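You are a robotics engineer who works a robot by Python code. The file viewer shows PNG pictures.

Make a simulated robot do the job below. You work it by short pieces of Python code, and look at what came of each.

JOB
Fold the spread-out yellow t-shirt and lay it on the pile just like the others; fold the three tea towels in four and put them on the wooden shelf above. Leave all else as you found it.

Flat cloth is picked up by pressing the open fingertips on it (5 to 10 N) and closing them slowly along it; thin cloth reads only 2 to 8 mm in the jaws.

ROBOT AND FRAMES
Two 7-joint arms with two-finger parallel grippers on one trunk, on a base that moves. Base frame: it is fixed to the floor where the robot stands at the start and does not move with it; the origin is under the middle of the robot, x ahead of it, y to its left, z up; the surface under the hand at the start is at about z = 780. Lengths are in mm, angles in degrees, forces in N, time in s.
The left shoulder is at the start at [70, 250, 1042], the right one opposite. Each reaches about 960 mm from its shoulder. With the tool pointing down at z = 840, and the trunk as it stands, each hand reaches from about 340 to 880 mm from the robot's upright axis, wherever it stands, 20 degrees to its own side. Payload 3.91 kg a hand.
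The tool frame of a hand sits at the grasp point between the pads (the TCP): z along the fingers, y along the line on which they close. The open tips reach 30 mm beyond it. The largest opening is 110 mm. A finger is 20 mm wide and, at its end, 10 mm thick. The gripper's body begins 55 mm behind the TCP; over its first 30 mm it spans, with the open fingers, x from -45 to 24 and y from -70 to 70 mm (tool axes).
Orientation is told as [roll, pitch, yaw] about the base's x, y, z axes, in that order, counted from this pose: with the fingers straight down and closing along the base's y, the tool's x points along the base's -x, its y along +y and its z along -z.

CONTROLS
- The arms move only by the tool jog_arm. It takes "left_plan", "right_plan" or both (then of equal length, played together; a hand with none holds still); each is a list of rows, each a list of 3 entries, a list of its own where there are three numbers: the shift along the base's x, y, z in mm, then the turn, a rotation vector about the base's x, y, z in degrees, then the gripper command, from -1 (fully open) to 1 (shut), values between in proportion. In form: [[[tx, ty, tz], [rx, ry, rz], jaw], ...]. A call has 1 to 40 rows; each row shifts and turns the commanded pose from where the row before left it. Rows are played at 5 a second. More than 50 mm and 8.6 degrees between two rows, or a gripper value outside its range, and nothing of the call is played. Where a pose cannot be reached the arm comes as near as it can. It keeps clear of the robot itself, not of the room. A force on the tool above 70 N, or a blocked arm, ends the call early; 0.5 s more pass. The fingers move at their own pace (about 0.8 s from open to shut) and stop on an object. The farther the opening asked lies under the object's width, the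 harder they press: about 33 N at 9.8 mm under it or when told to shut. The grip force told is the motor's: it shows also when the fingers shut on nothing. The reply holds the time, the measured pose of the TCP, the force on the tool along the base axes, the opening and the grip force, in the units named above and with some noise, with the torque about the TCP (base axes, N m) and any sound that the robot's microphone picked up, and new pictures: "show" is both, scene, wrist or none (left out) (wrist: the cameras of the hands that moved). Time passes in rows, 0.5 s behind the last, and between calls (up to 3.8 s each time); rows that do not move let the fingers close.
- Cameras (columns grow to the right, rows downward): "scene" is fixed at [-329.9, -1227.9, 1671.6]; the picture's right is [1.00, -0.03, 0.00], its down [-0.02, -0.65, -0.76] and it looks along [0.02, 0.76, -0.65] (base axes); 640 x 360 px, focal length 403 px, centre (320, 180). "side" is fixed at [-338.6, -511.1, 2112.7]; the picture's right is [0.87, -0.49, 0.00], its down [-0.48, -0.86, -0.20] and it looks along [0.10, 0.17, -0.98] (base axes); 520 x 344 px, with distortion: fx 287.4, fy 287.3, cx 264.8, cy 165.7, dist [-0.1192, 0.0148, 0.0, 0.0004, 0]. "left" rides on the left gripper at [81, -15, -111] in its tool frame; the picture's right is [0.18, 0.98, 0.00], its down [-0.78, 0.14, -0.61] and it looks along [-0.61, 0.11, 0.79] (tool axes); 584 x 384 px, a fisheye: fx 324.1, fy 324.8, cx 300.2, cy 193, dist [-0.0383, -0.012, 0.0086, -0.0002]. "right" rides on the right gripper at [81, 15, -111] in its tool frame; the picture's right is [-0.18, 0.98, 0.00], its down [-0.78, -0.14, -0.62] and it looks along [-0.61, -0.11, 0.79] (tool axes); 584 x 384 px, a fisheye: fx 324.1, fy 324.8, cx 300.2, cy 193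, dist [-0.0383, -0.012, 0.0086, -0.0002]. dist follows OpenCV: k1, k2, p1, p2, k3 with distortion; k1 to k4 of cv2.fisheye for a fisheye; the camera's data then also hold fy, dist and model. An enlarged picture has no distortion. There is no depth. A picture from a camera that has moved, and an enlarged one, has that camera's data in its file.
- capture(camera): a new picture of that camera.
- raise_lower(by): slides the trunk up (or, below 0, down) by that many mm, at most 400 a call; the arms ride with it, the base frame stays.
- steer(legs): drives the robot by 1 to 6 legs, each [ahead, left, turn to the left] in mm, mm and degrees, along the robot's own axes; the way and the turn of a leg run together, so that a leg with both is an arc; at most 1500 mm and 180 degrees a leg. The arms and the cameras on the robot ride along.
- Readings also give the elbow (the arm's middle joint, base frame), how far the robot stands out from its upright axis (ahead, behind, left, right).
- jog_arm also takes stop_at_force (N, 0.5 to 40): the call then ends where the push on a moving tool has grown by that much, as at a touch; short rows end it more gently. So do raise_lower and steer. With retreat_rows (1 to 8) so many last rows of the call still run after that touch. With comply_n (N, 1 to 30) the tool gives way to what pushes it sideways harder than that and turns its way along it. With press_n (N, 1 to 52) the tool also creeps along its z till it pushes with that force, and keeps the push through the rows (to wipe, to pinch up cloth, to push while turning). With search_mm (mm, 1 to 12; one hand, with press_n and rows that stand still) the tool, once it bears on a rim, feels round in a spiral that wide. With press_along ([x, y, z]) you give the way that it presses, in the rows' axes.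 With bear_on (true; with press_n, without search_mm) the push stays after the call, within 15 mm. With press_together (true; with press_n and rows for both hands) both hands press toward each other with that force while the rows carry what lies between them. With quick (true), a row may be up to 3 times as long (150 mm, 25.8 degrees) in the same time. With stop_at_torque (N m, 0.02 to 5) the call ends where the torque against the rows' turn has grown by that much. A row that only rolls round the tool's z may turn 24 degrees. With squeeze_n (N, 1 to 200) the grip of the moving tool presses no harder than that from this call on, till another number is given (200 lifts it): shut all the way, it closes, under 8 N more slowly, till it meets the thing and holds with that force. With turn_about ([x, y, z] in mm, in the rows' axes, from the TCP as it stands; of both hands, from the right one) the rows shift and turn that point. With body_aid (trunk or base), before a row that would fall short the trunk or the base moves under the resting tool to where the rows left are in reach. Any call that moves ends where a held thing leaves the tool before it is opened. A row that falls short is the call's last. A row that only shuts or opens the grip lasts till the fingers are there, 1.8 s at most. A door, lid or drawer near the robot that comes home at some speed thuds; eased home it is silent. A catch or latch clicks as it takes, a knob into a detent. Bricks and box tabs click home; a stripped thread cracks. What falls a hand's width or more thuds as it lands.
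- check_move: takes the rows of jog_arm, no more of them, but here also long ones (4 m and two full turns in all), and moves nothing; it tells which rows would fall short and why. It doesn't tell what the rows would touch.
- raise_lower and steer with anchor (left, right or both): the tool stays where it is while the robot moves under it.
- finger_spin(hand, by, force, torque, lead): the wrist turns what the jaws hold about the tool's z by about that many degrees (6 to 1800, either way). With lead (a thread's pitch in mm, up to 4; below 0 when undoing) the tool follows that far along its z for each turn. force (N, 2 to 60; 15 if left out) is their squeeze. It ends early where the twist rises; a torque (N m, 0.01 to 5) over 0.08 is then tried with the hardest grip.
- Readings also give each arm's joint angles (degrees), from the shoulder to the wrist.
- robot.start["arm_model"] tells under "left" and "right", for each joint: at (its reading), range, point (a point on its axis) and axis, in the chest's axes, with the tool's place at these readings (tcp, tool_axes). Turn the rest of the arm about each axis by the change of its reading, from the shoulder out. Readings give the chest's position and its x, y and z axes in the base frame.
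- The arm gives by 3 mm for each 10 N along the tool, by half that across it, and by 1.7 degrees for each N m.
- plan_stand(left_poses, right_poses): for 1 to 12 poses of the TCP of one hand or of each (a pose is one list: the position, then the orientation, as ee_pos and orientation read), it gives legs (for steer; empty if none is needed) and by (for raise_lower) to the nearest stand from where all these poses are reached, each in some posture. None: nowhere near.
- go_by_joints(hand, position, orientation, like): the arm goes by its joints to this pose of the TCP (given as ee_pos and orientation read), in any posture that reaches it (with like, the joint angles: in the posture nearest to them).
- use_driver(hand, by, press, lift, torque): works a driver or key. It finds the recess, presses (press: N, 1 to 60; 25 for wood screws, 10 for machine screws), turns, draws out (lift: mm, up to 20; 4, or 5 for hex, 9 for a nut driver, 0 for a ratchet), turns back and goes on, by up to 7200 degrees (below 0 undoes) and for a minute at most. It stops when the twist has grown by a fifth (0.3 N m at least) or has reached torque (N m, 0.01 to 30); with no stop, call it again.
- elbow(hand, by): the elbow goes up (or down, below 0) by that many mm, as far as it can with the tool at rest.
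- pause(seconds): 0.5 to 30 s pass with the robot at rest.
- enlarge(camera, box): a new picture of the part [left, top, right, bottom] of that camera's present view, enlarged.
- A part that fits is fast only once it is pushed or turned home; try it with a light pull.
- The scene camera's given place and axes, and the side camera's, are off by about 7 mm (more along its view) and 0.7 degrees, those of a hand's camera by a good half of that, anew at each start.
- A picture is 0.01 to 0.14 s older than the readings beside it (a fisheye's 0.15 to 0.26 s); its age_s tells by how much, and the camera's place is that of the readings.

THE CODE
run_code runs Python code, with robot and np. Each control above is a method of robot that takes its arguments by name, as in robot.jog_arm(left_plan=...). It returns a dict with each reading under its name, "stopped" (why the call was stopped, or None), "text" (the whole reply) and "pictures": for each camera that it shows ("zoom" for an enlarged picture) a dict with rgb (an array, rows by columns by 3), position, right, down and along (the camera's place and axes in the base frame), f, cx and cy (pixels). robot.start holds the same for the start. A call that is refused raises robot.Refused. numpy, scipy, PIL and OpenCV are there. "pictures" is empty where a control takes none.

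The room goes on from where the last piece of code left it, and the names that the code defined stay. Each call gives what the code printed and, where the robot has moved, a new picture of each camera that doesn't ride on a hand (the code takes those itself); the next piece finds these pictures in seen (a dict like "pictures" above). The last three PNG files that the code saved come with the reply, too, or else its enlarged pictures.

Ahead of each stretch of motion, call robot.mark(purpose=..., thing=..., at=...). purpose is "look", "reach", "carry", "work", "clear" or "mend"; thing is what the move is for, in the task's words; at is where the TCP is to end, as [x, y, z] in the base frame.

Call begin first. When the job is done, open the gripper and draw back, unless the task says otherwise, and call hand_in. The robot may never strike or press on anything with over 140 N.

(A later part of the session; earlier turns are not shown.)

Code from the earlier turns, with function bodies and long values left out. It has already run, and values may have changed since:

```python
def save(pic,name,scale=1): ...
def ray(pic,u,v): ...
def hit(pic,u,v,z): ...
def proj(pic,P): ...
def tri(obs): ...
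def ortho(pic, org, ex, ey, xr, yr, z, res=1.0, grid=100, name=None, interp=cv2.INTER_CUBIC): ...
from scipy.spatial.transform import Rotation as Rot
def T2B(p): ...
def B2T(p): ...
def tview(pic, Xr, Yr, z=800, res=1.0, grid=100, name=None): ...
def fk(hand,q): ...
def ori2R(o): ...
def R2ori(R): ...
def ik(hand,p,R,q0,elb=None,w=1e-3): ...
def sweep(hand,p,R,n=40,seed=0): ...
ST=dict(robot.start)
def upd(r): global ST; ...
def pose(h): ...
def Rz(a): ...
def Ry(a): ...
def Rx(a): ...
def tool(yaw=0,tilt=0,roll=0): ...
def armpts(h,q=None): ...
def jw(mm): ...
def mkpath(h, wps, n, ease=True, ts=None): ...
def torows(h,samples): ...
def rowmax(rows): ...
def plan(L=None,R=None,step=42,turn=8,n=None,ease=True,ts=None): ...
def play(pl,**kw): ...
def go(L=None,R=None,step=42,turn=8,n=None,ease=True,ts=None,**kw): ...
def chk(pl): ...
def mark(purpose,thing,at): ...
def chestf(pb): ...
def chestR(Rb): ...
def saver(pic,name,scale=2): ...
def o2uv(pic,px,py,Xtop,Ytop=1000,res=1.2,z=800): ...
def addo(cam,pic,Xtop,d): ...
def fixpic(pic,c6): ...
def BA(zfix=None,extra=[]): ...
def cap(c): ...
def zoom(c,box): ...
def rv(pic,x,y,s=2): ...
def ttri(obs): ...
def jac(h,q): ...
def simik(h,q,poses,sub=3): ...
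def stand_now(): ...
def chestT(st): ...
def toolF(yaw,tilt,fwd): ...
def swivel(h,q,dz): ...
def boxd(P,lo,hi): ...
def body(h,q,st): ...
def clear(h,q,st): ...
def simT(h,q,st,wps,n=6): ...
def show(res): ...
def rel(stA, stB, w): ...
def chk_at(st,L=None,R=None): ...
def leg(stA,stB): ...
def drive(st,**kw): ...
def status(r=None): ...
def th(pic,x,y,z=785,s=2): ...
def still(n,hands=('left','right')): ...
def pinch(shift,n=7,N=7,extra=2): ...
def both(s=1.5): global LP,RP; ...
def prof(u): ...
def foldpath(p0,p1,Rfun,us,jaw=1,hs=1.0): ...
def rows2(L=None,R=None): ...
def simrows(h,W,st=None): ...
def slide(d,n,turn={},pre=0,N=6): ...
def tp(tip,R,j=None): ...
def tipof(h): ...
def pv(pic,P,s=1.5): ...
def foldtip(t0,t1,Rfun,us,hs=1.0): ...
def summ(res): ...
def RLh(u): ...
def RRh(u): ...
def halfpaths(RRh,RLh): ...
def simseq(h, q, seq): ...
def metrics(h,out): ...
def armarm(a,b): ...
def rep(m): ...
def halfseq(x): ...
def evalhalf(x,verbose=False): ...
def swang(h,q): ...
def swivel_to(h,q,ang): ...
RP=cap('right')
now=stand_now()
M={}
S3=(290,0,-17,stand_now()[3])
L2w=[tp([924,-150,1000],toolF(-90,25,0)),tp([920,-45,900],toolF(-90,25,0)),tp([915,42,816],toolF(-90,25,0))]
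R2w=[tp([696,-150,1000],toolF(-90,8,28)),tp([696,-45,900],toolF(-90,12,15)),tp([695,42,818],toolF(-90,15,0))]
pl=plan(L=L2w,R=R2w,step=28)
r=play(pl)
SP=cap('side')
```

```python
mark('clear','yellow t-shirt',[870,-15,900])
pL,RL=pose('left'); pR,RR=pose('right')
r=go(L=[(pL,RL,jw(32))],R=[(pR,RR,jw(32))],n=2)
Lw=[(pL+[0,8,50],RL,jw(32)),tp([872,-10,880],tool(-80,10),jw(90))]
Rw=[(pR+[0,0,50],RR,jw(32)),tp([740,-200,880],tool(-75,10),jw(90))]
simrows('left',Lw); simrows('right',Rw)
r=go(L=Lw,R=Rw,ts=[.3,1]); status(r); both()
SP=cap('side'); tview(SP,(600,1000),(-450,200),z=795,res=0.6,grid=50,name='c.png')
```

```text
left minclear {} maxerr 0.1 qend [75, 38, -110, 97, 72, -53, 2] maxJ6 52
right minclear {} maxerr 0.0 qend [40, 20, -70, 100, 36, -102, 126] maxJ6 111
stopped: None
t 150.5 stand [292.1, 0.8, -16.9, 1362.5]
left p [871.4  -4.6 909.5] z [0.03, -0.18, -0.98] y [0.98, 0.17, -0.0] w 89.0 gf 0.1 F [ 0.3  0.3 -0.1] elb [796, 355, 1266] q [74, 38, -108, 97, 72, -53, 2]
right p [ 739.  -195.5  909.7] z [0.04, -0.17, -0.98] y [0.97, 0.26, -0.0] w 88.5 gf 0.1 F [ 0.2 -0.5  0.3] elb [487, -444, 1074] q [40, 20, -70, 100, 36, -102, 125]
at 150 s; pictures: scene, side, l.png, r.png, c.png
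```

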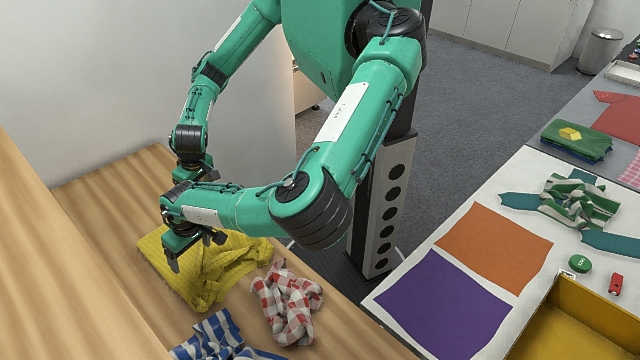

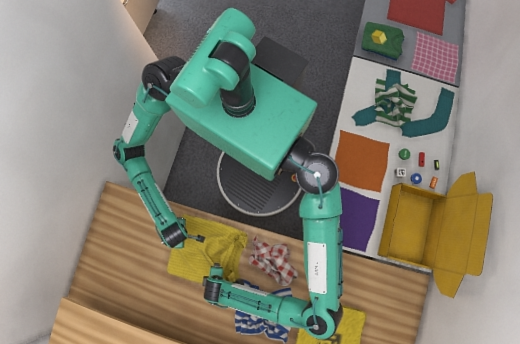

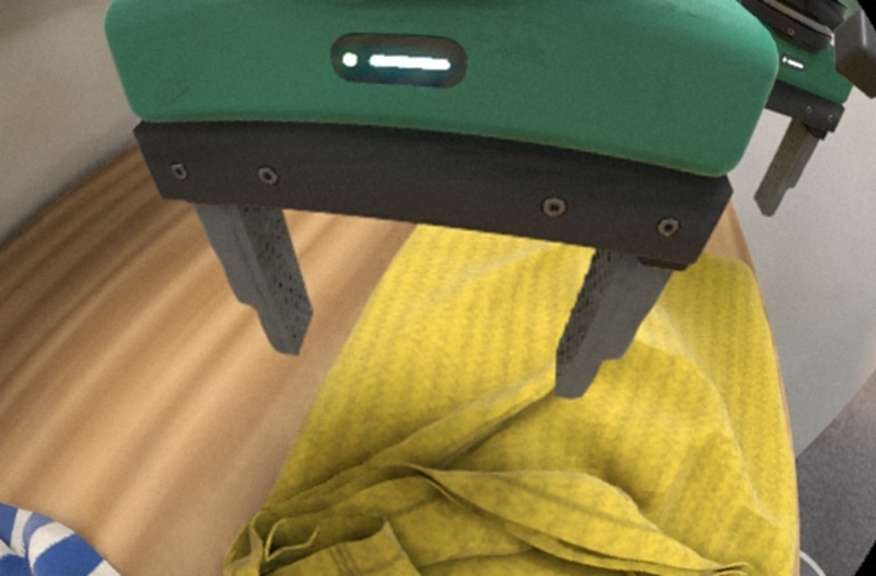

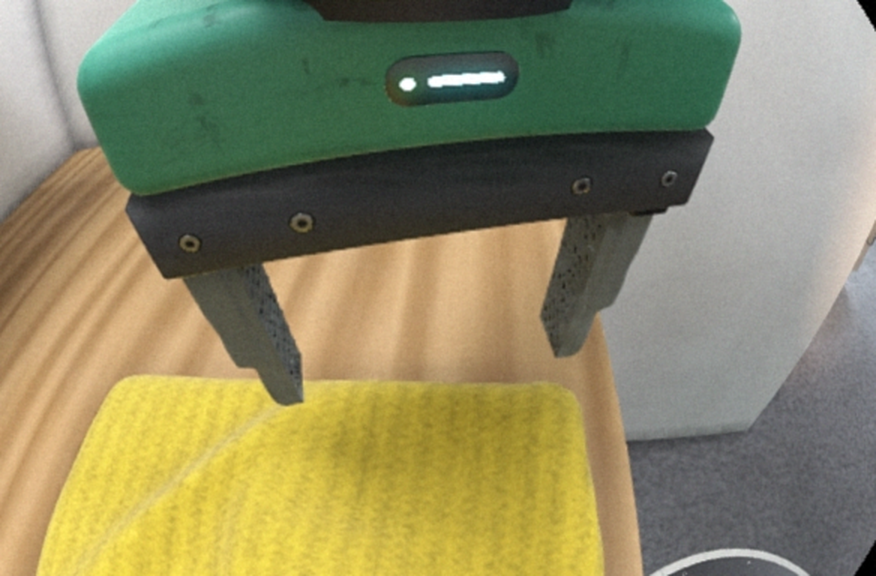

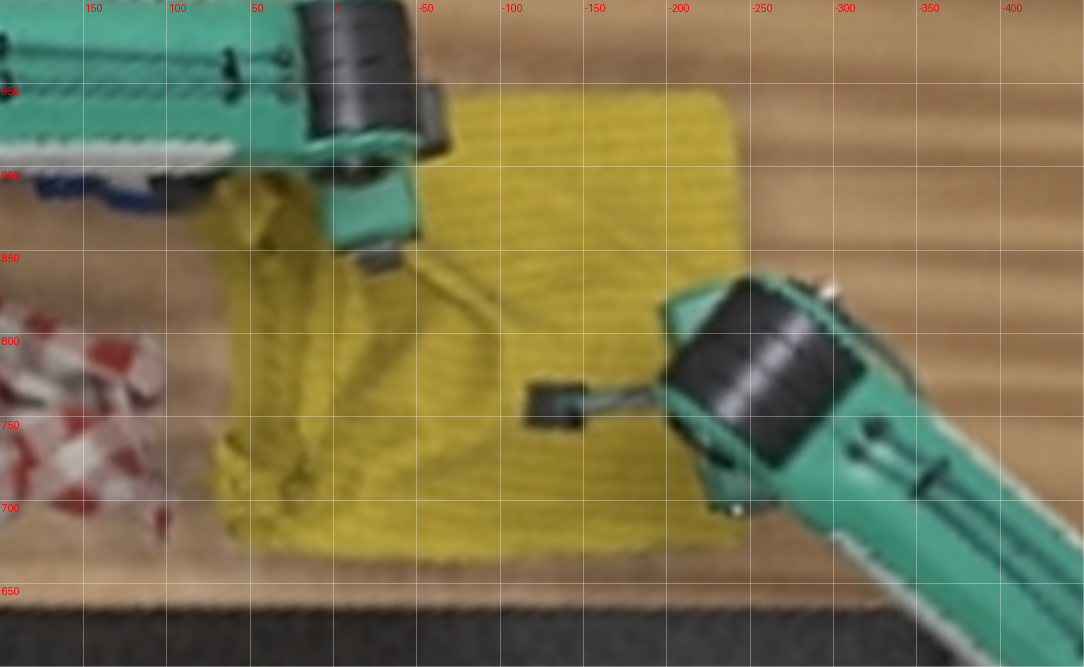

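```python
def zoomT(c,P,half):
    pic=cap(c); uv=proj(pic,T2B(P))[0]; h,w=pic['rgb'].shape[:2]; hh=half*h/w if c in('scene','side') else half*0.7
    return zoom(c,[max(0,uv[0]-half),max(0,uv[1]-hh),min(w,uv[0]+half),min(h,uv[1]+hh)])
z1=zoomT('scene',[810,0,800],65); save(z1,'a.png',1.8)
z2=zoomT('side',[810,-10,800],50); tview(z2,(650,970),(-150,120),z=800,res=0.33,grid=50,name='b.png')
z3=zoom('left',[120,0,460,120]); saver(z3,'c.png',1.7)
```

```text
at 150 s; pictures: a.png, b.png, c.png
```

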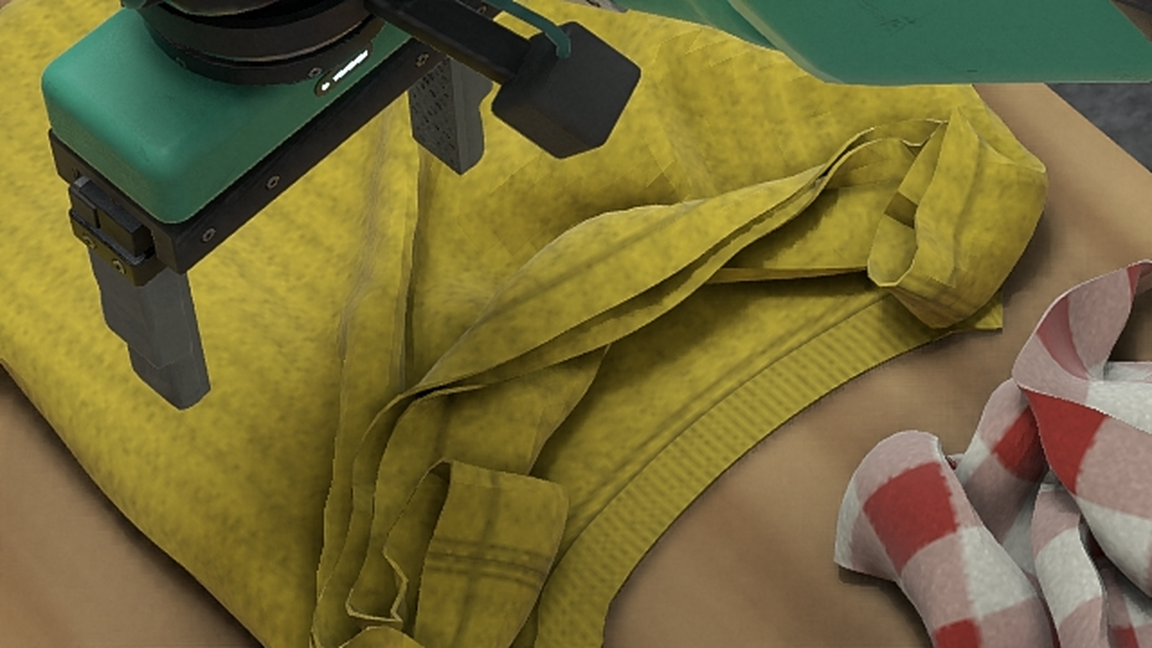

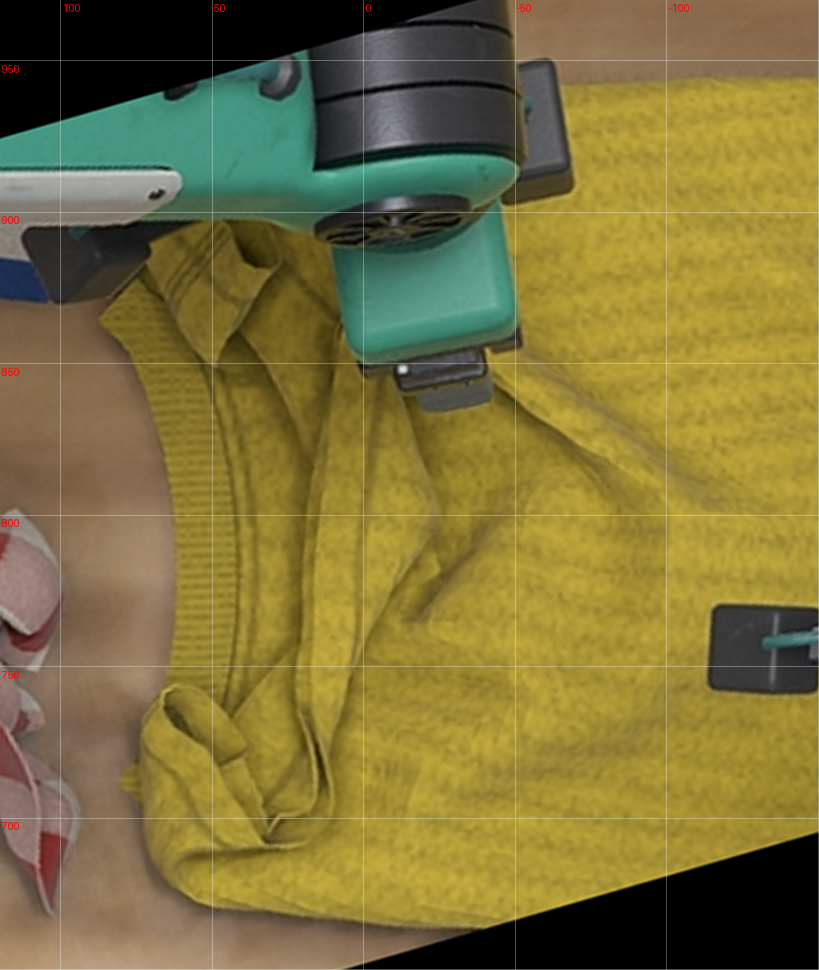

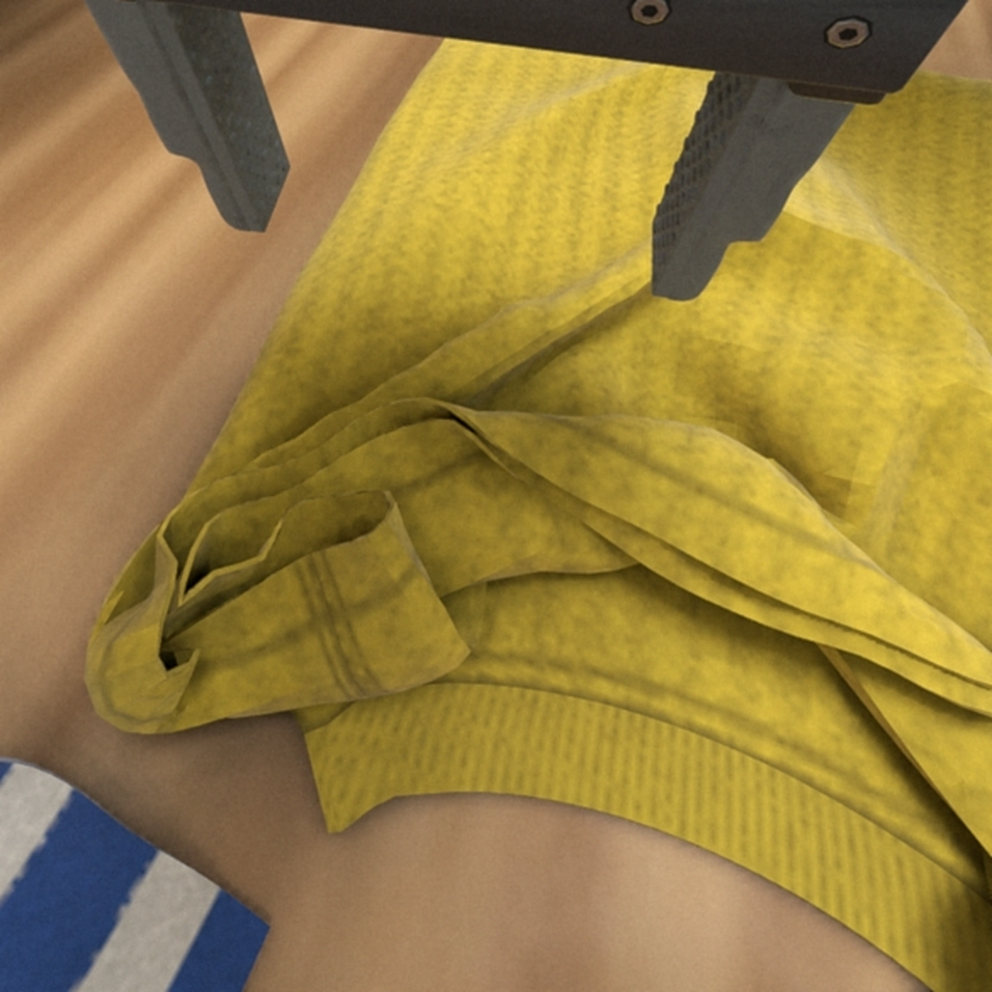

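```python
def o2(pic,px,py,Xtop,Ytop,res,z): u,v=proj(pic,T2B([Xtop-py*res,Ytop-px*res,z]))[0]; return (pic,u,v)
so=lambda px,py:o2(z2,px,py,970,120,0.33,800)
print('far flap corner',ttri([(z1,450/1.8,462/1.8),rv(z3,388,492,1.7)]))
print('hem cross',ttri([(z1,415/1.8,393/1.8),rv(z3,450,405,1.7)]))
print('far flap low',ttri([(z1,567/1.8,490/1.8),rv(z3,469,655,1.7)]))
print('near curl tip',ttri([(z1,957/1.8,108/1.8),so(268,843)]))
print('near loop',ttri([(z1,885/1.8,283/1.8),so(168,688)]))
print('near hem',ttri([(z1,828/1.8,172/1.8),so(305,700)]))
print('collar far',ttri([rv(z3,331,832,1.7),so(100,322)]),'collar near',ttri([(z1,1002/1.8,328/1.8),so(120,782)]))
for n,(x,y) in dict(a=(160,523),b=(165,660),c=(88,680),d=(150,733),e=(280,520)).items(): print(n,[B2T(hit(*rv(z3,x,y,1.7),z)) for z in(800,815)])
```

```text
far flap corner (array([873.3,  34.2, 829.9]), array([0.9, 0.9]))
hem cross (array([867.4,   9.6, 832.2]), array([0.1, 0.1]))
far flap low (array([847.5,  50.7, 806.6]), array([1.2, 1.2]))
near curl tip (array([689.7,  33.8, 827.6]), array([0.3, 0.3]))
near loop (array([742. ,  64.7, 817.1]), array([1.1, 1.1]))
near hem (array([734.3,  23.1, 826.4]), array([2.4, 2.4]))
collar far (array([862.5,  87.5, 806.3]), array([0.3, 0.3])) collar near (array([713.8,  79.5, 782.6]), array([0.4, 0.4]))
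a [array([932.4,  51.6, 800. ]), array([925.6,  54.6, 815. ])]
b [array([912.6,  75.6, 800. ]), array([907.4,  76.9, 815. ])]
c [array([926.6,  84.8, 800. ]), array([920.3,  85.4, 815. ])]
d [array([907.5,  87.6, 800. ]), array([902.6,  88. , 815. ])]
e [array([903.4,  39.9, 800. ]), array([898.8,  43.8, 815. ])]
at 150 s; pictures: none, as the robot has not moved
```

```python
mark('mend','yellow t-shirt',[700,42,836])
Lw=[tp([905,56,860],tool(0,10),jw(78)),tp([906,56,808],tool(0,10),jw(78))]
Rw=[tp([702,30,870],tool(0,15),jw(72)),tp([702,42,808],tool(0,15),jw(72))]
simrows('left',Lw); simrows('right',Rw)
pl=plan(L=Lw[:1],R=Rw[:1]); print(chk(pl)); r=play(pl); status(r); both()
```

```text
left minclear {} maxerr 0.0 qend [61, 39, -101, 90, 54, -60, 81] maxJ6 64
right minclear {} maxerr 0.0 qend [44, -1, -98, 89, 29, -81, 81] maxJ6 88
every row is in reach
stopped: None
t 153.6 stand [292.1, 0.8, -16.9, 1363.1]
left p [899.6  56.3 889.4] z [0.17, 0.0, -0.99] y [-0.0, 1.0, 0.0] w 80.0 gf 0.1 F [-0.3 -0.2 -0.4] elb [774, 381, 1232] q [66, 42, -100, 96, 56, -65, 82]
right p [694.5  30.2 898.6] z [0.25, 0.0, -0.97] y [0.0, 1.0, 0.01] w 71.6 gf 0.1 F [ 0.2 -0.3  0.3] elb [569, -334, 1095] q [48, 2, -95, 98, 33, -88, 81]
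at 154 s; pictures: scene, side, l.png, r.png
```

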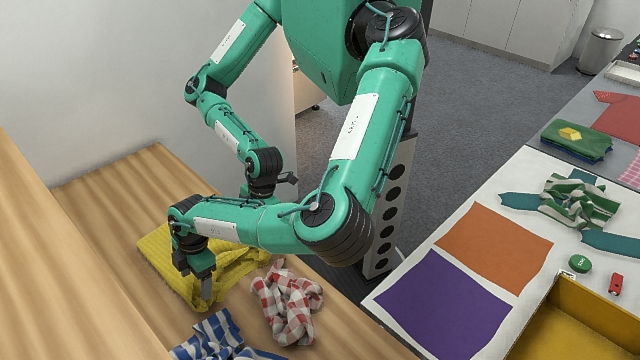

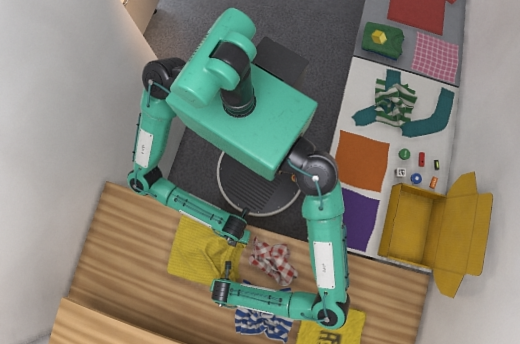

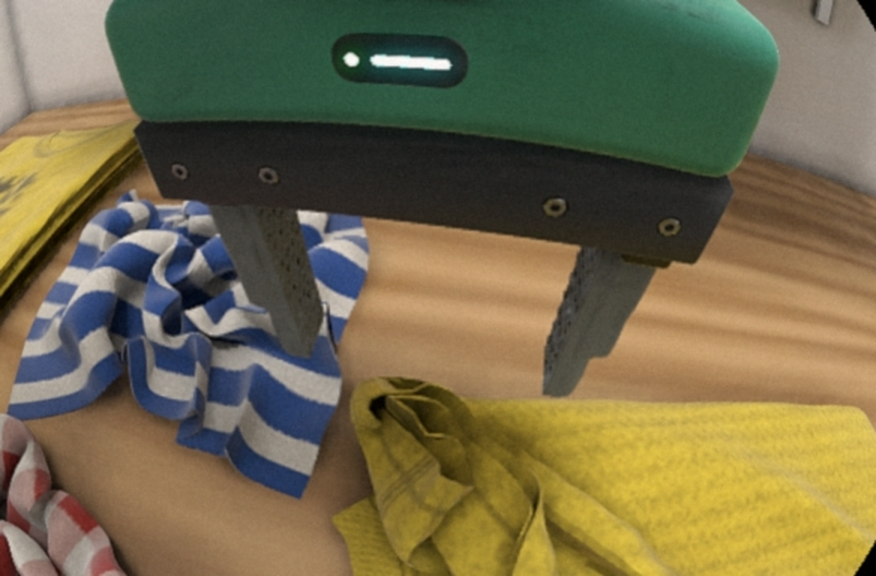

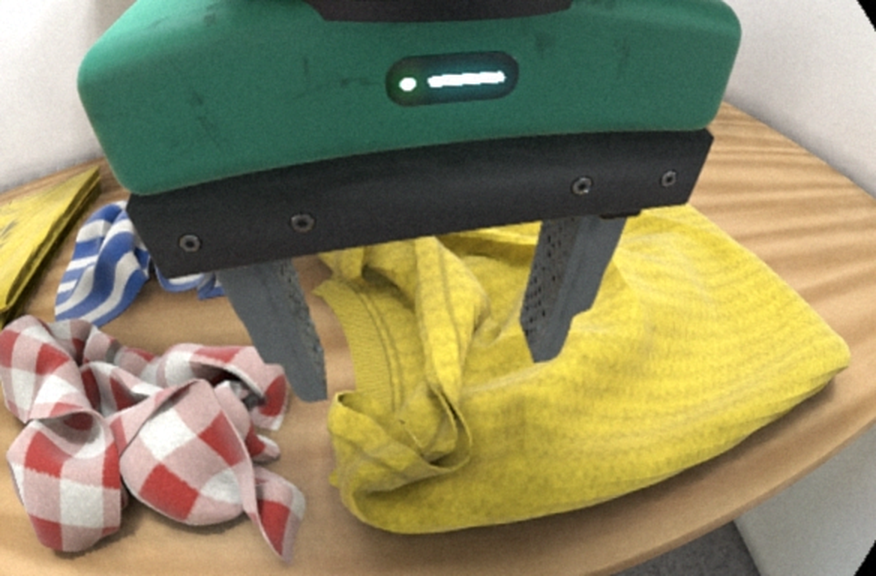

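```python
print([th(LP,x,y,z,1.5) for x,y,z in[(351,400,810),(400,378,815),(470,430,822),(385,400,822),(470,490,829)]])
print([th(RP,x,y,z,1.5) for x,y,z in[(330,420,817),(350,490,812),(470,440,826),(440,470,827),(385,530,795)]])
r=go(L=[tp([905,57,808],tool(0,10),jw(78))],R=[tp([704,42,840],tool(0,15),jw(72)),tp([704,43,808],tool(0,15),jw(72))],n=6); status(r)
pL,RL=pose('left'); pR,RR=pose('right')
r=go(L=[(pL+[0,0,0],RL,1)],R=[(pR+[0,0,0],RR,1)],n=7,ease=False); status(r); both()
```

```text
[array([911.8,  90.5, 810. ]), array([924.5,  71.4, 815. ]), array([899.7,  38.4, 822. ]), array([907.2,  73.7, 822. ]), array([870.9,  35.3, 829. ])]
[array([723. ,  73.4, 817. ]), array([688.3,  67.7, 812. ]), array([694.5,  16.4, 826. ]), array([682.6,  30.8, 827. ]), array([675.4,  56.9, 795. ])]
stopped: None
t 155.3 stand [292.1, 0.8, -16.9, 1363.1]
left p [899.7  56.3 837.6] z [0.17, 0.0, -0.99] y [-0.0, 1.0, 0.0] w 80.0 gf 0.1 F [-0.6 -0.3  0.1] elb [770, 366, 1208] q [62, 39, -102, 90, 54, -60, 82]
right p [695.8  43.8 837.4] z [0.26, -0.0, -0.97] y [0.0, 1.0, -0.0] w 71.6 gf 0.0 F [ 0.4 -0.3  0.4] elb [557, -313, 1076] q [44, -1, -98, 89, 29, -81, 81]
stopped: None
t 168.7 stand [292.1, 0.8, -16.9, 1363.1]
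left p [899.7  57.  838.1] z [0.17, 0.0, -0.99] y [-0.0, 1.0, 0.0] w 5.0 gf 23.8 F [-0.3 -0.   0.3] elb [770, 367, 1208] q [62, 39, -101, 90, 55, -60, 82]
right p [695.7  43.4 836.8] z [0.26, -0.01, -0.97] y [0.0, 1.0, -0.01] w 5.0 gf 33.2 F [ 0.2 -0.1  0.4] elb [557, -311, 1076] q [44, -1, -98, 89, 29, -82, 81]
at 169 s; pictures: scene, side, l.png, r.png
```

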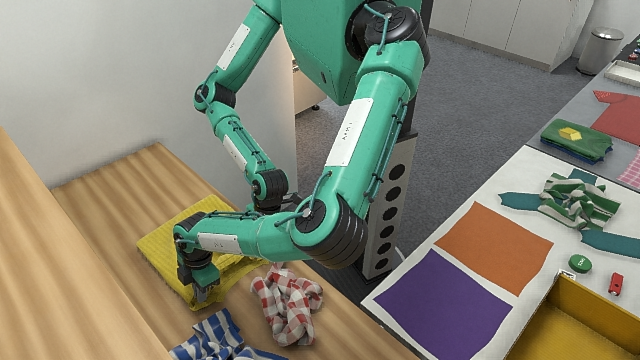

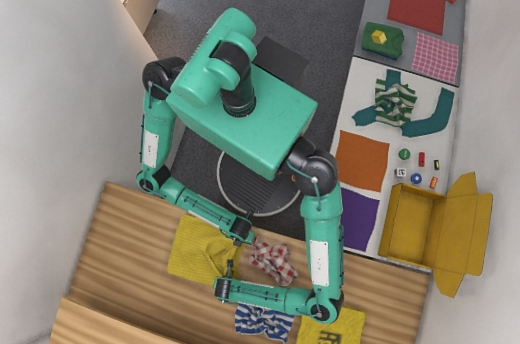

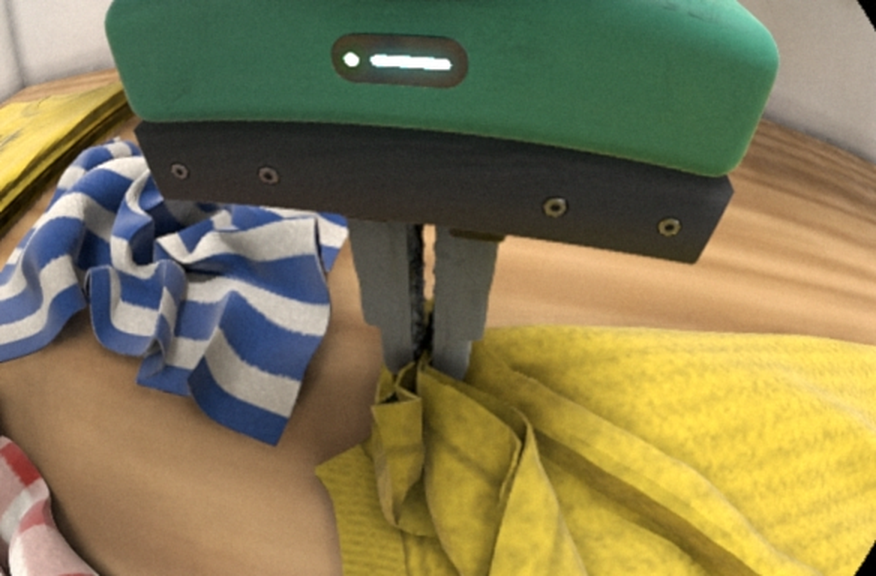

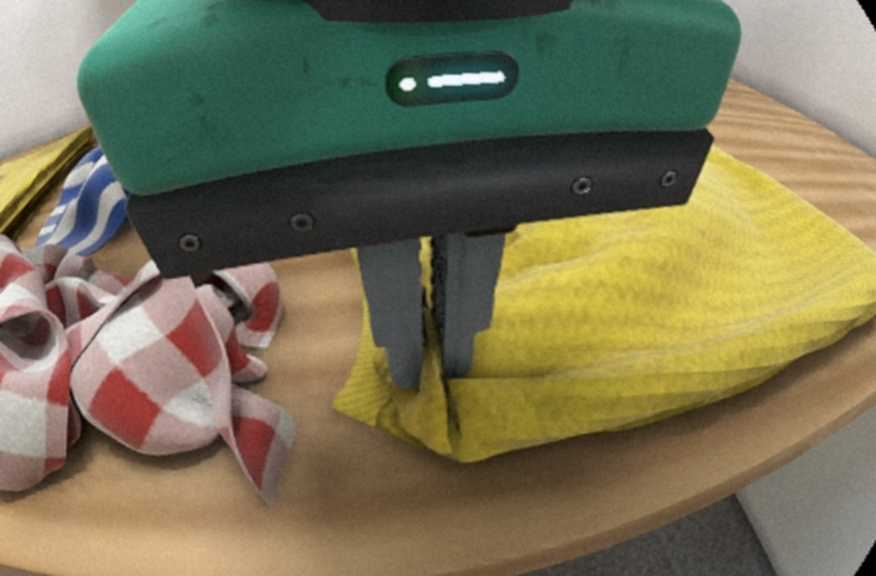

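```python
def TR(tilt,roll): return Rx(roll)@tool(0,tilt)   # roll<0: fingers point to -Y
Lw=[tp([906,-40,900],TR(10,0)),tp([908,-170,1010],TR(15,0)),tp([910,-310,1075],TR(20,0))]
Rw=[tp([704,-50,900],TR(18,0)),tp([704,-175,1010],TR(25,0)),tp([704,-310,1075],TR(30,0))]
simrows('left',Lw); res=simrows('right',Rw); show(res); pl=plan(L=Lw,R=Rw,step=32); c=chk(pl); print(c)
if 'every row' in c:
    r=play(pl); status(r); both(); z=zoom('scene',[50,80,300,310]); save(z,'c.png',1.6)
```

```text
left minclear {} maxerr 0.0 qend [82, -4, -92, 66, 63, -85, 89] maxJ6 85
right minclear {'wall': -49} maxerr 0.0 qend [65, 56, -82, 136, 44, -78, 65] maxJ6 89
  p [695, -50, 929] q [51, 12, -94, 109, 32, -88, 81] elb [563, -413, 1115] {} 
  p [691, -175, 1037] q [60, 32, -88, 129, 36, -90, 78] elb [522, -534, 1187] {} 
  p [689, -310, 1101] q [65, 56, -82, 136, 44, -78, 65] elb [407, -630, 1265] {'wall': -49} 
every row is in reach
stopped: stopped in row 17 (right hand): the arm was blocked (forearm on something outside); the commanded pose is now the measured one
t 173.8 stand [292.2, 0.7, -16.9, 1361.9]
left p [ 899.1 -279.9 1091.4] z [0.32, 0.0, -0.95] y [-0.0, 1.0, 0.0] w 5.0 gf 23.6 F [-1.1 -0.4 -0.6] elb [805, 91, 1307] q [82, 1, -92, 72, 64, -85, 90]
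right p [ 687.6 -264.4 1088.5] z [0.48, 0.01, -0.88] y [-0.01, 1.0, 0.01] w 5.0 gf 32.9 F [ 0.3 -0.3 -0.4] elb [442, -603, 1240] q [64, 48, -83, 136, 42, -83, 70]
at 174 s; pictures: scene, side, l.png, r.png, c.png
```

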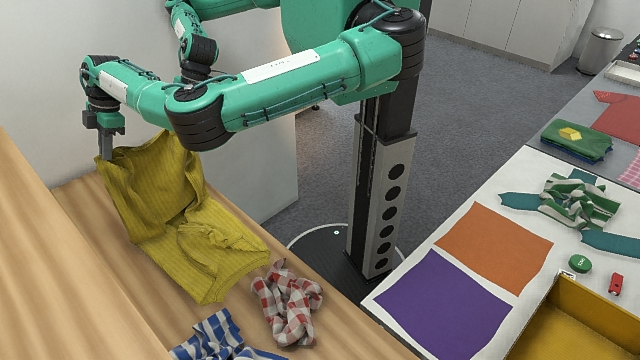

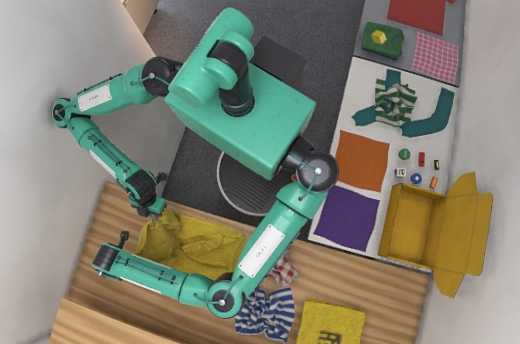

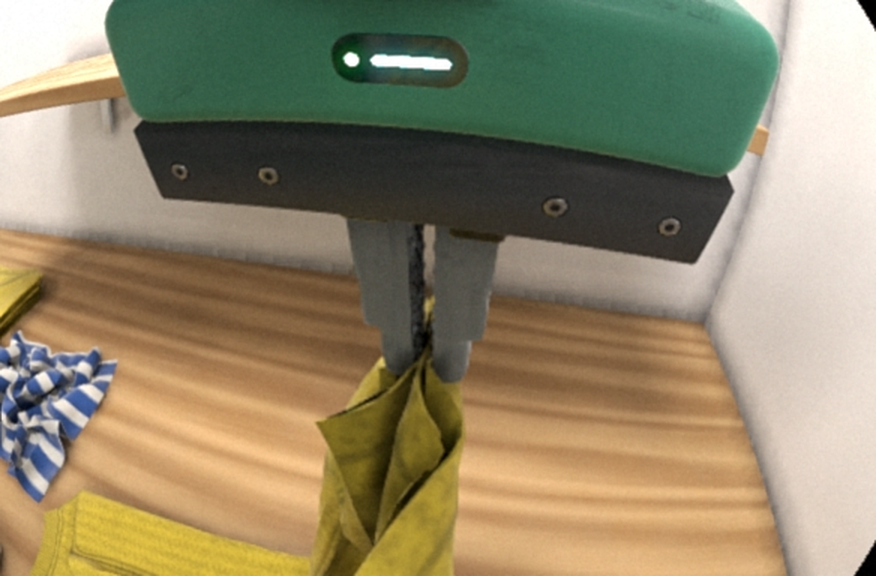

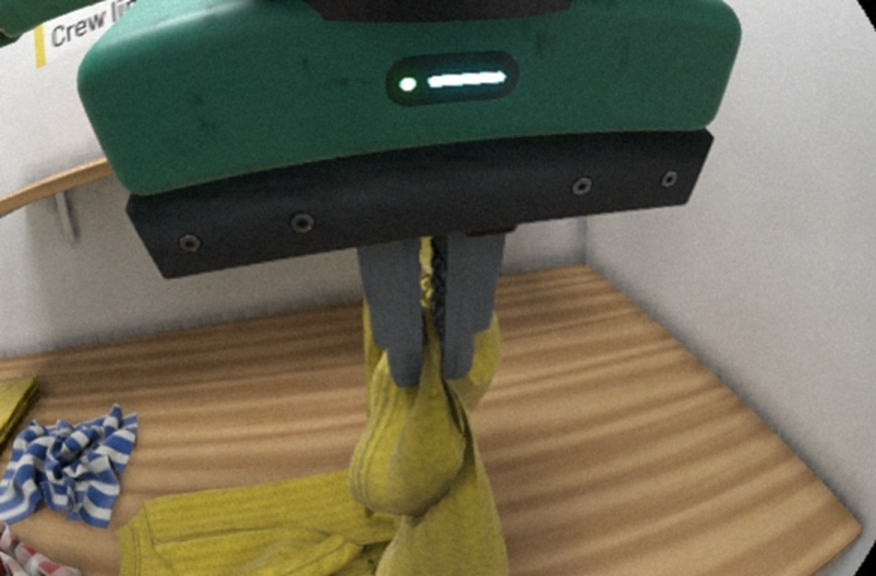

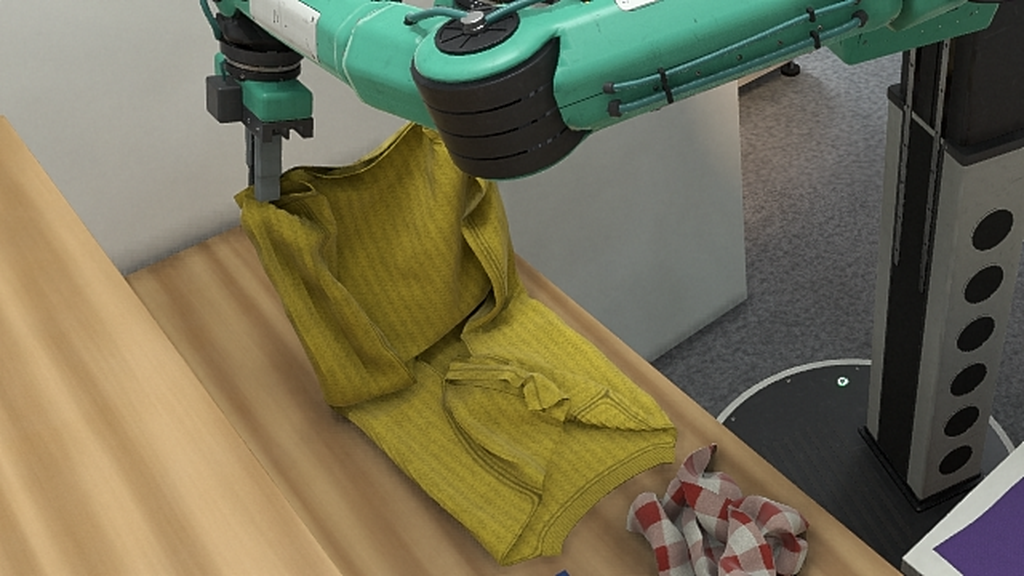

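```python
def simplan(pl,st=None,q0={}):
    st=st or stand_now(); A,c=chestT(st); out={}
    for k,rows in pl.items():
        h=k[:-5]; q=np.array(q0.get(h,ST[h+'_joint angles']),float); t,a,_=fk(h,q); o=[]
        for r in rows:
            t=t+A.T@B2T(r[0]); a=Rot.from_rotvec(A.T@B2T(r[1]),degrees=True).as_matrix()@a
            x=simik(h,q,[(t,a)],sub=2)[0]; q=x[0]; o.append((q,st,x[2],True))
        out[h]=metrics(h,o)
    return out
def safe(pl,lim=12,verbose=True,ignore=()):
    M=simplan(pl); ok=True
    for h,m in M.items():
        bad={k:int(v) for k,v in m['cl'].items() if k!='chest' and k not in ignore and v<(lim-12 if k in('table','white') else lim)}
        if verbose or bad: print(h,rep(m),'qend',np.round(m['q']).astype(int).tolist())
        if bad: ok=False; print('  UNSAFE',bad)
    if len(M)==2 and verbose: print('arm-arm',int(armarm(M['left'],M['right'])))
    c=chk(pl)
    if 'every row is in reach' not in c: ok=False; print(c)
    return ok
class Unsafe(Exception): pass
def run(pl,lim=12,ignore=(),verbose=False,**kw):
    if not safe(pl,lim,verbose,ignore): raise Unsafe()
    r=play(pl,**kw)
    if r['stopped']: print('STOPPED',r['stopped'])
    return r
def go(L=None,R=None,step=42,turn=8,n=None,ease=True,ts=None,lim=12,ignore=(),verbose=False,**kw):
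    return run(plan(L,R,step,turn,n,ease,ts),lim,ignore,verbose,**kw)
print(swang('right',ST['right_joint angles']))
for ang in(45,35,25):
    q=swivel_to('right',ST['right_joint angles'],ang); print(ang,np.round(q),armpts('right',q)[3],clear('right',q,stand_now())['wall'])
mark('mend','yellow t-shirt',[690,-265,1090])
r=upd(robot.elbow(hand='right',by=-200)); status(r)
```

```text
79.88608753659989
45 [  28.   34.  -43.  136.   31. -102.   43.] [ 387.8 -508.4 1068.1] 68.01712213296048
35 [  21.   27.  -35.  136.   25. -107.   35.] [ 376.1 -461.4 1030.2] 114.96140826488812
25 [  16.   19.  -28.  136.   19. -111.   25.] [ 367.1 -406.8 1000.1] 169.4931383527919
stopped: None
t 175.8 stand [292.2, 0.7, -16.9, 1362.3]
left p [ 898.9 -279.8 1091.8] z [0.32, 0.0, -0.95] y [-0.0, 1.0, 0.0] w 5.0 gf 24.0 F [-0.8 -0.4 -0.5] elb [805, 91, 1307] q [82, 1, -92, 72, 64, -85, 90]
right p [ 687.4 -264.5 1088.6] z [0.48, 0.01, -0.88] y [-0.01, 1.0, 0.01] w 5.0 gf 32.9 F [ 0.4 -0.2 -0.7] elb [378, -479, 1043] q [23, 29, -37, 136, 27, -105, 38]
at 176 s; pictures: scene, side
```

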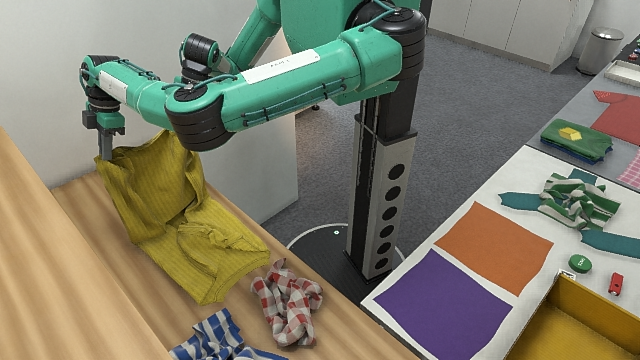

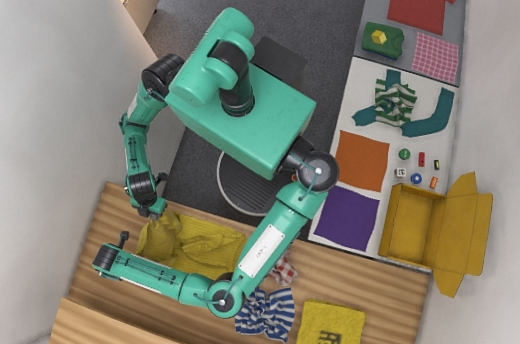

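```python
r=upd(robot.raise_lower(by=60))
Lw=[tp([909,-320,1100],TR(20,0))]; Rw=[tp([703,-315,1100],TR(30,0))]
r=go(L=Lw,R=Rw,step=20,lim=30,verbose=True); status(r)
z=zoom('scene',[50,80,300,310]); save(z,'c.png',1.6); both()
```

```text
left {'err': np.float64(0.0), 'cl': {}, 'jm': [88, 17, 54, 60, 100, 30, 82]} qend [80, -6, -93, 62, 62, -82, 89]
right {'err': np.float64(0.0), 'cl': {}, 'jm': [84, 53, 110, 8, 135, 11, 135]} qend [18, 36, -32, 134, 29, -96, 34]
arm-arm 60
stopped: None
t 179.9 stand [292.1, 0.8, -16.9, 1422.1]
left p [ 899.4 -317.9 1128.4] z [0.34, -0.0, -0.94] y [0.0, 1.0, -0.0] w 5.0 gf 23.9 F [-1.  -0.3 -0.6] elb [786, 51, 1352] q [80, -6, -93, 63, 62, -82, 88]
right p [ 687.9 -313.4 1126.2] z [0.5, 0.01, -0.87] y [-0.01, 1.0, 0.0] w 5.0 gf 32.9 F [ 0.1  0.  -0.5] elb [331, -509, 1116] q [18, 36, -32, 134, 30, -96, 34]
at 180 s; pictures: scene, side, c.png, l.png, r.png
```

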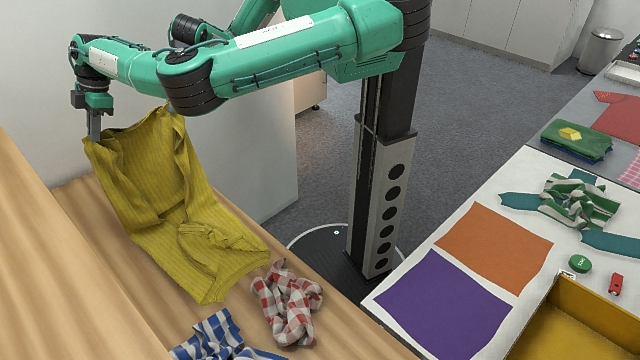

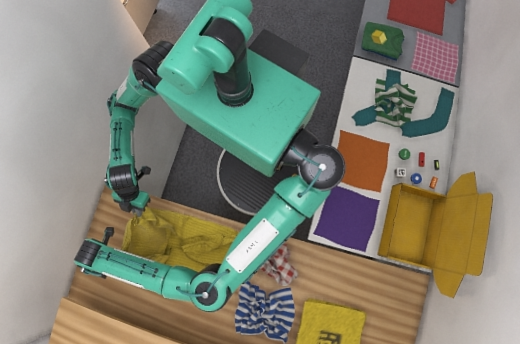

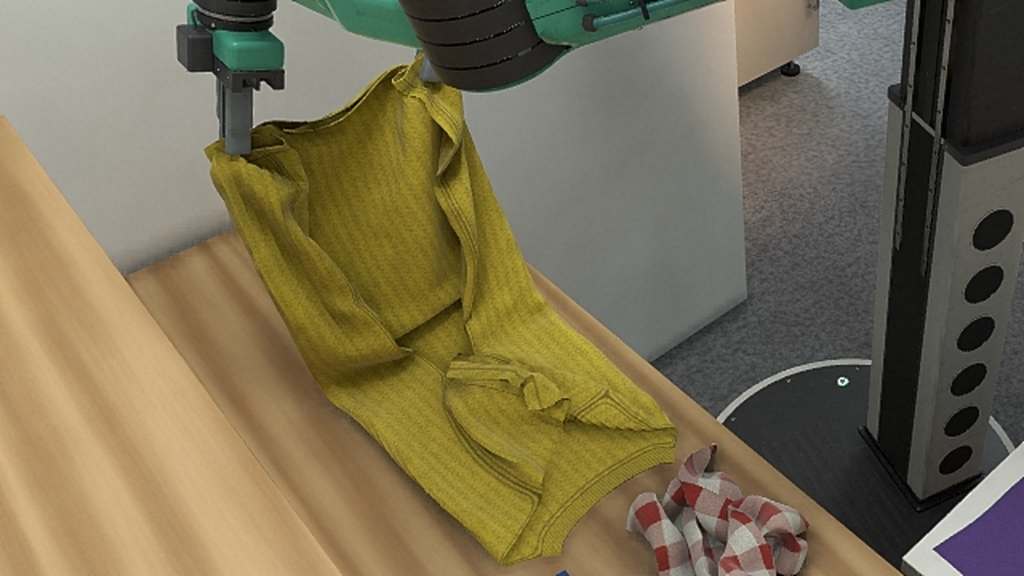

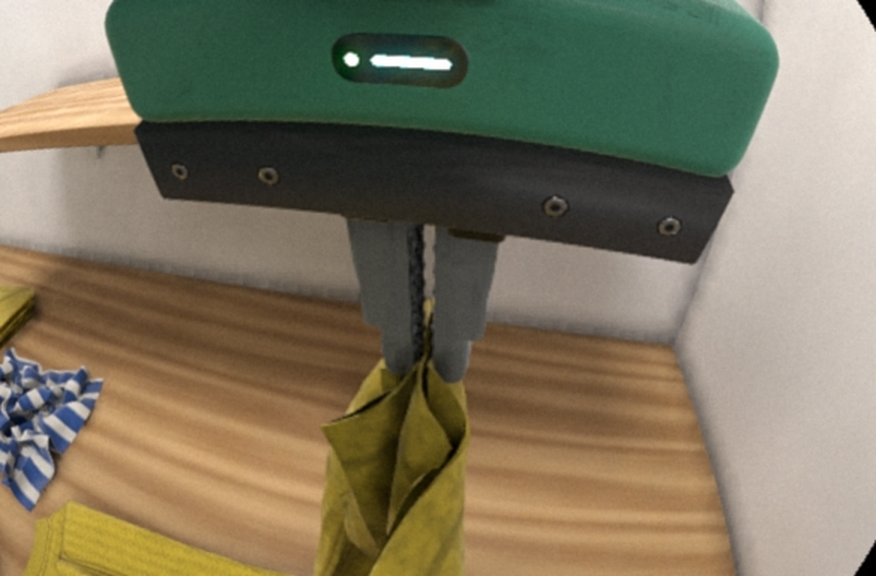

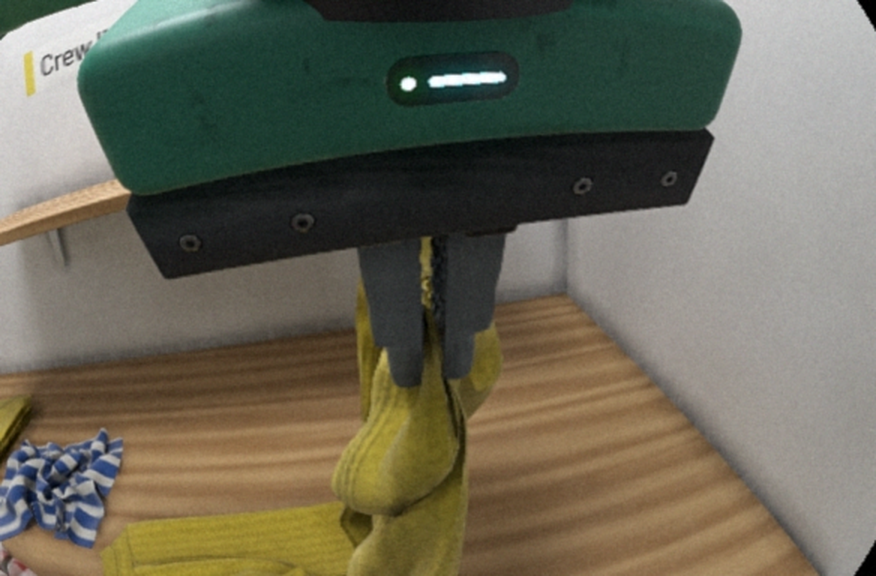

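```python
print([B2T(hit(z,x/1.6,y/1.6,790)) for x,y in[(330,400),(545,305),(500,560),(558,552),(676,462)]])
Lw=[tp([911,-300,1072],TR(18,0)),tp([913,-160,960],TR(14,-5)),tp([912,-45,868],TR(10,-18)),tp([910,38,812],TR(8,-28))]
Rw=[tp([700,-298,1072],TR(28,0)),tp([698,-160,960],TR(22,-5)),tp([697,-45,868],TR(16,-18)),tp([697,34,814],TR(14,-25))]
mark('work','yellow t-shirt',Rw[-1][0])
r=go(L=Lw,R=Rw,step=28,lim=30,verbose=True); status(r); both()
SP=cap('side'); tview(SP,(600,1000),(-450,200),z=795,res=0.6,grid=50,name='c.png')
```

```text
[array([ 936.5, -264.9,  790. ]), array([ 673.9, -220.8,  790. ]), array([913.6,  52.3, 790. ]), array([868.1,  85.6, 790. ]), array([714.7,  84.4, 790. ])]
left {'err': np.float64(0.0), 'cl': {}, 'jm': [90, 18, 50, 58, 90, 33, 82]} qend [52, 43, -97, 80, 74, -25, 59]
right {'err': np.float64(0.0), 'cl': {'chest': -14}, 'jm': [82, 8, 73, 10, 135, 14, 120]} qend [17, -15, -74, 66, -14, -98, 52]
arm-arm 61
STOPPED stopped in row 1 (right hand): the arm was blocked; the commanded pose is now the measured one
stopped: stopped in row 1 (right hand): the arm was blocked; the commanded pose is now the measured one
t 181.9 stand [292.2, 0.7, -16.9, 1422.8]
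left p [ 899.1 -318.5 1128.5] z [0.34, -0.0, -0.94] y [0.0, 1.0, -0.0] w 5.0 gf 24.3 F [-0.8 -0.1 -0.6] elb [787, 51, 1353] q [80, -6, -93, 63, 62, -82, 88]
right p [ 687.4 -312.5 1125.4] z [0.5, 0.0, -0.87] y [-0.0, 1.0, 0.0] w 5.0 gf 33.1 F [ 0.4 -0.1 -0.3] elb [367, -602, 1239] q [42, 52, -62, 134, 37, -82, 55]
at 183 s; pictures: scene, side, l.png, r.png, c.png
```

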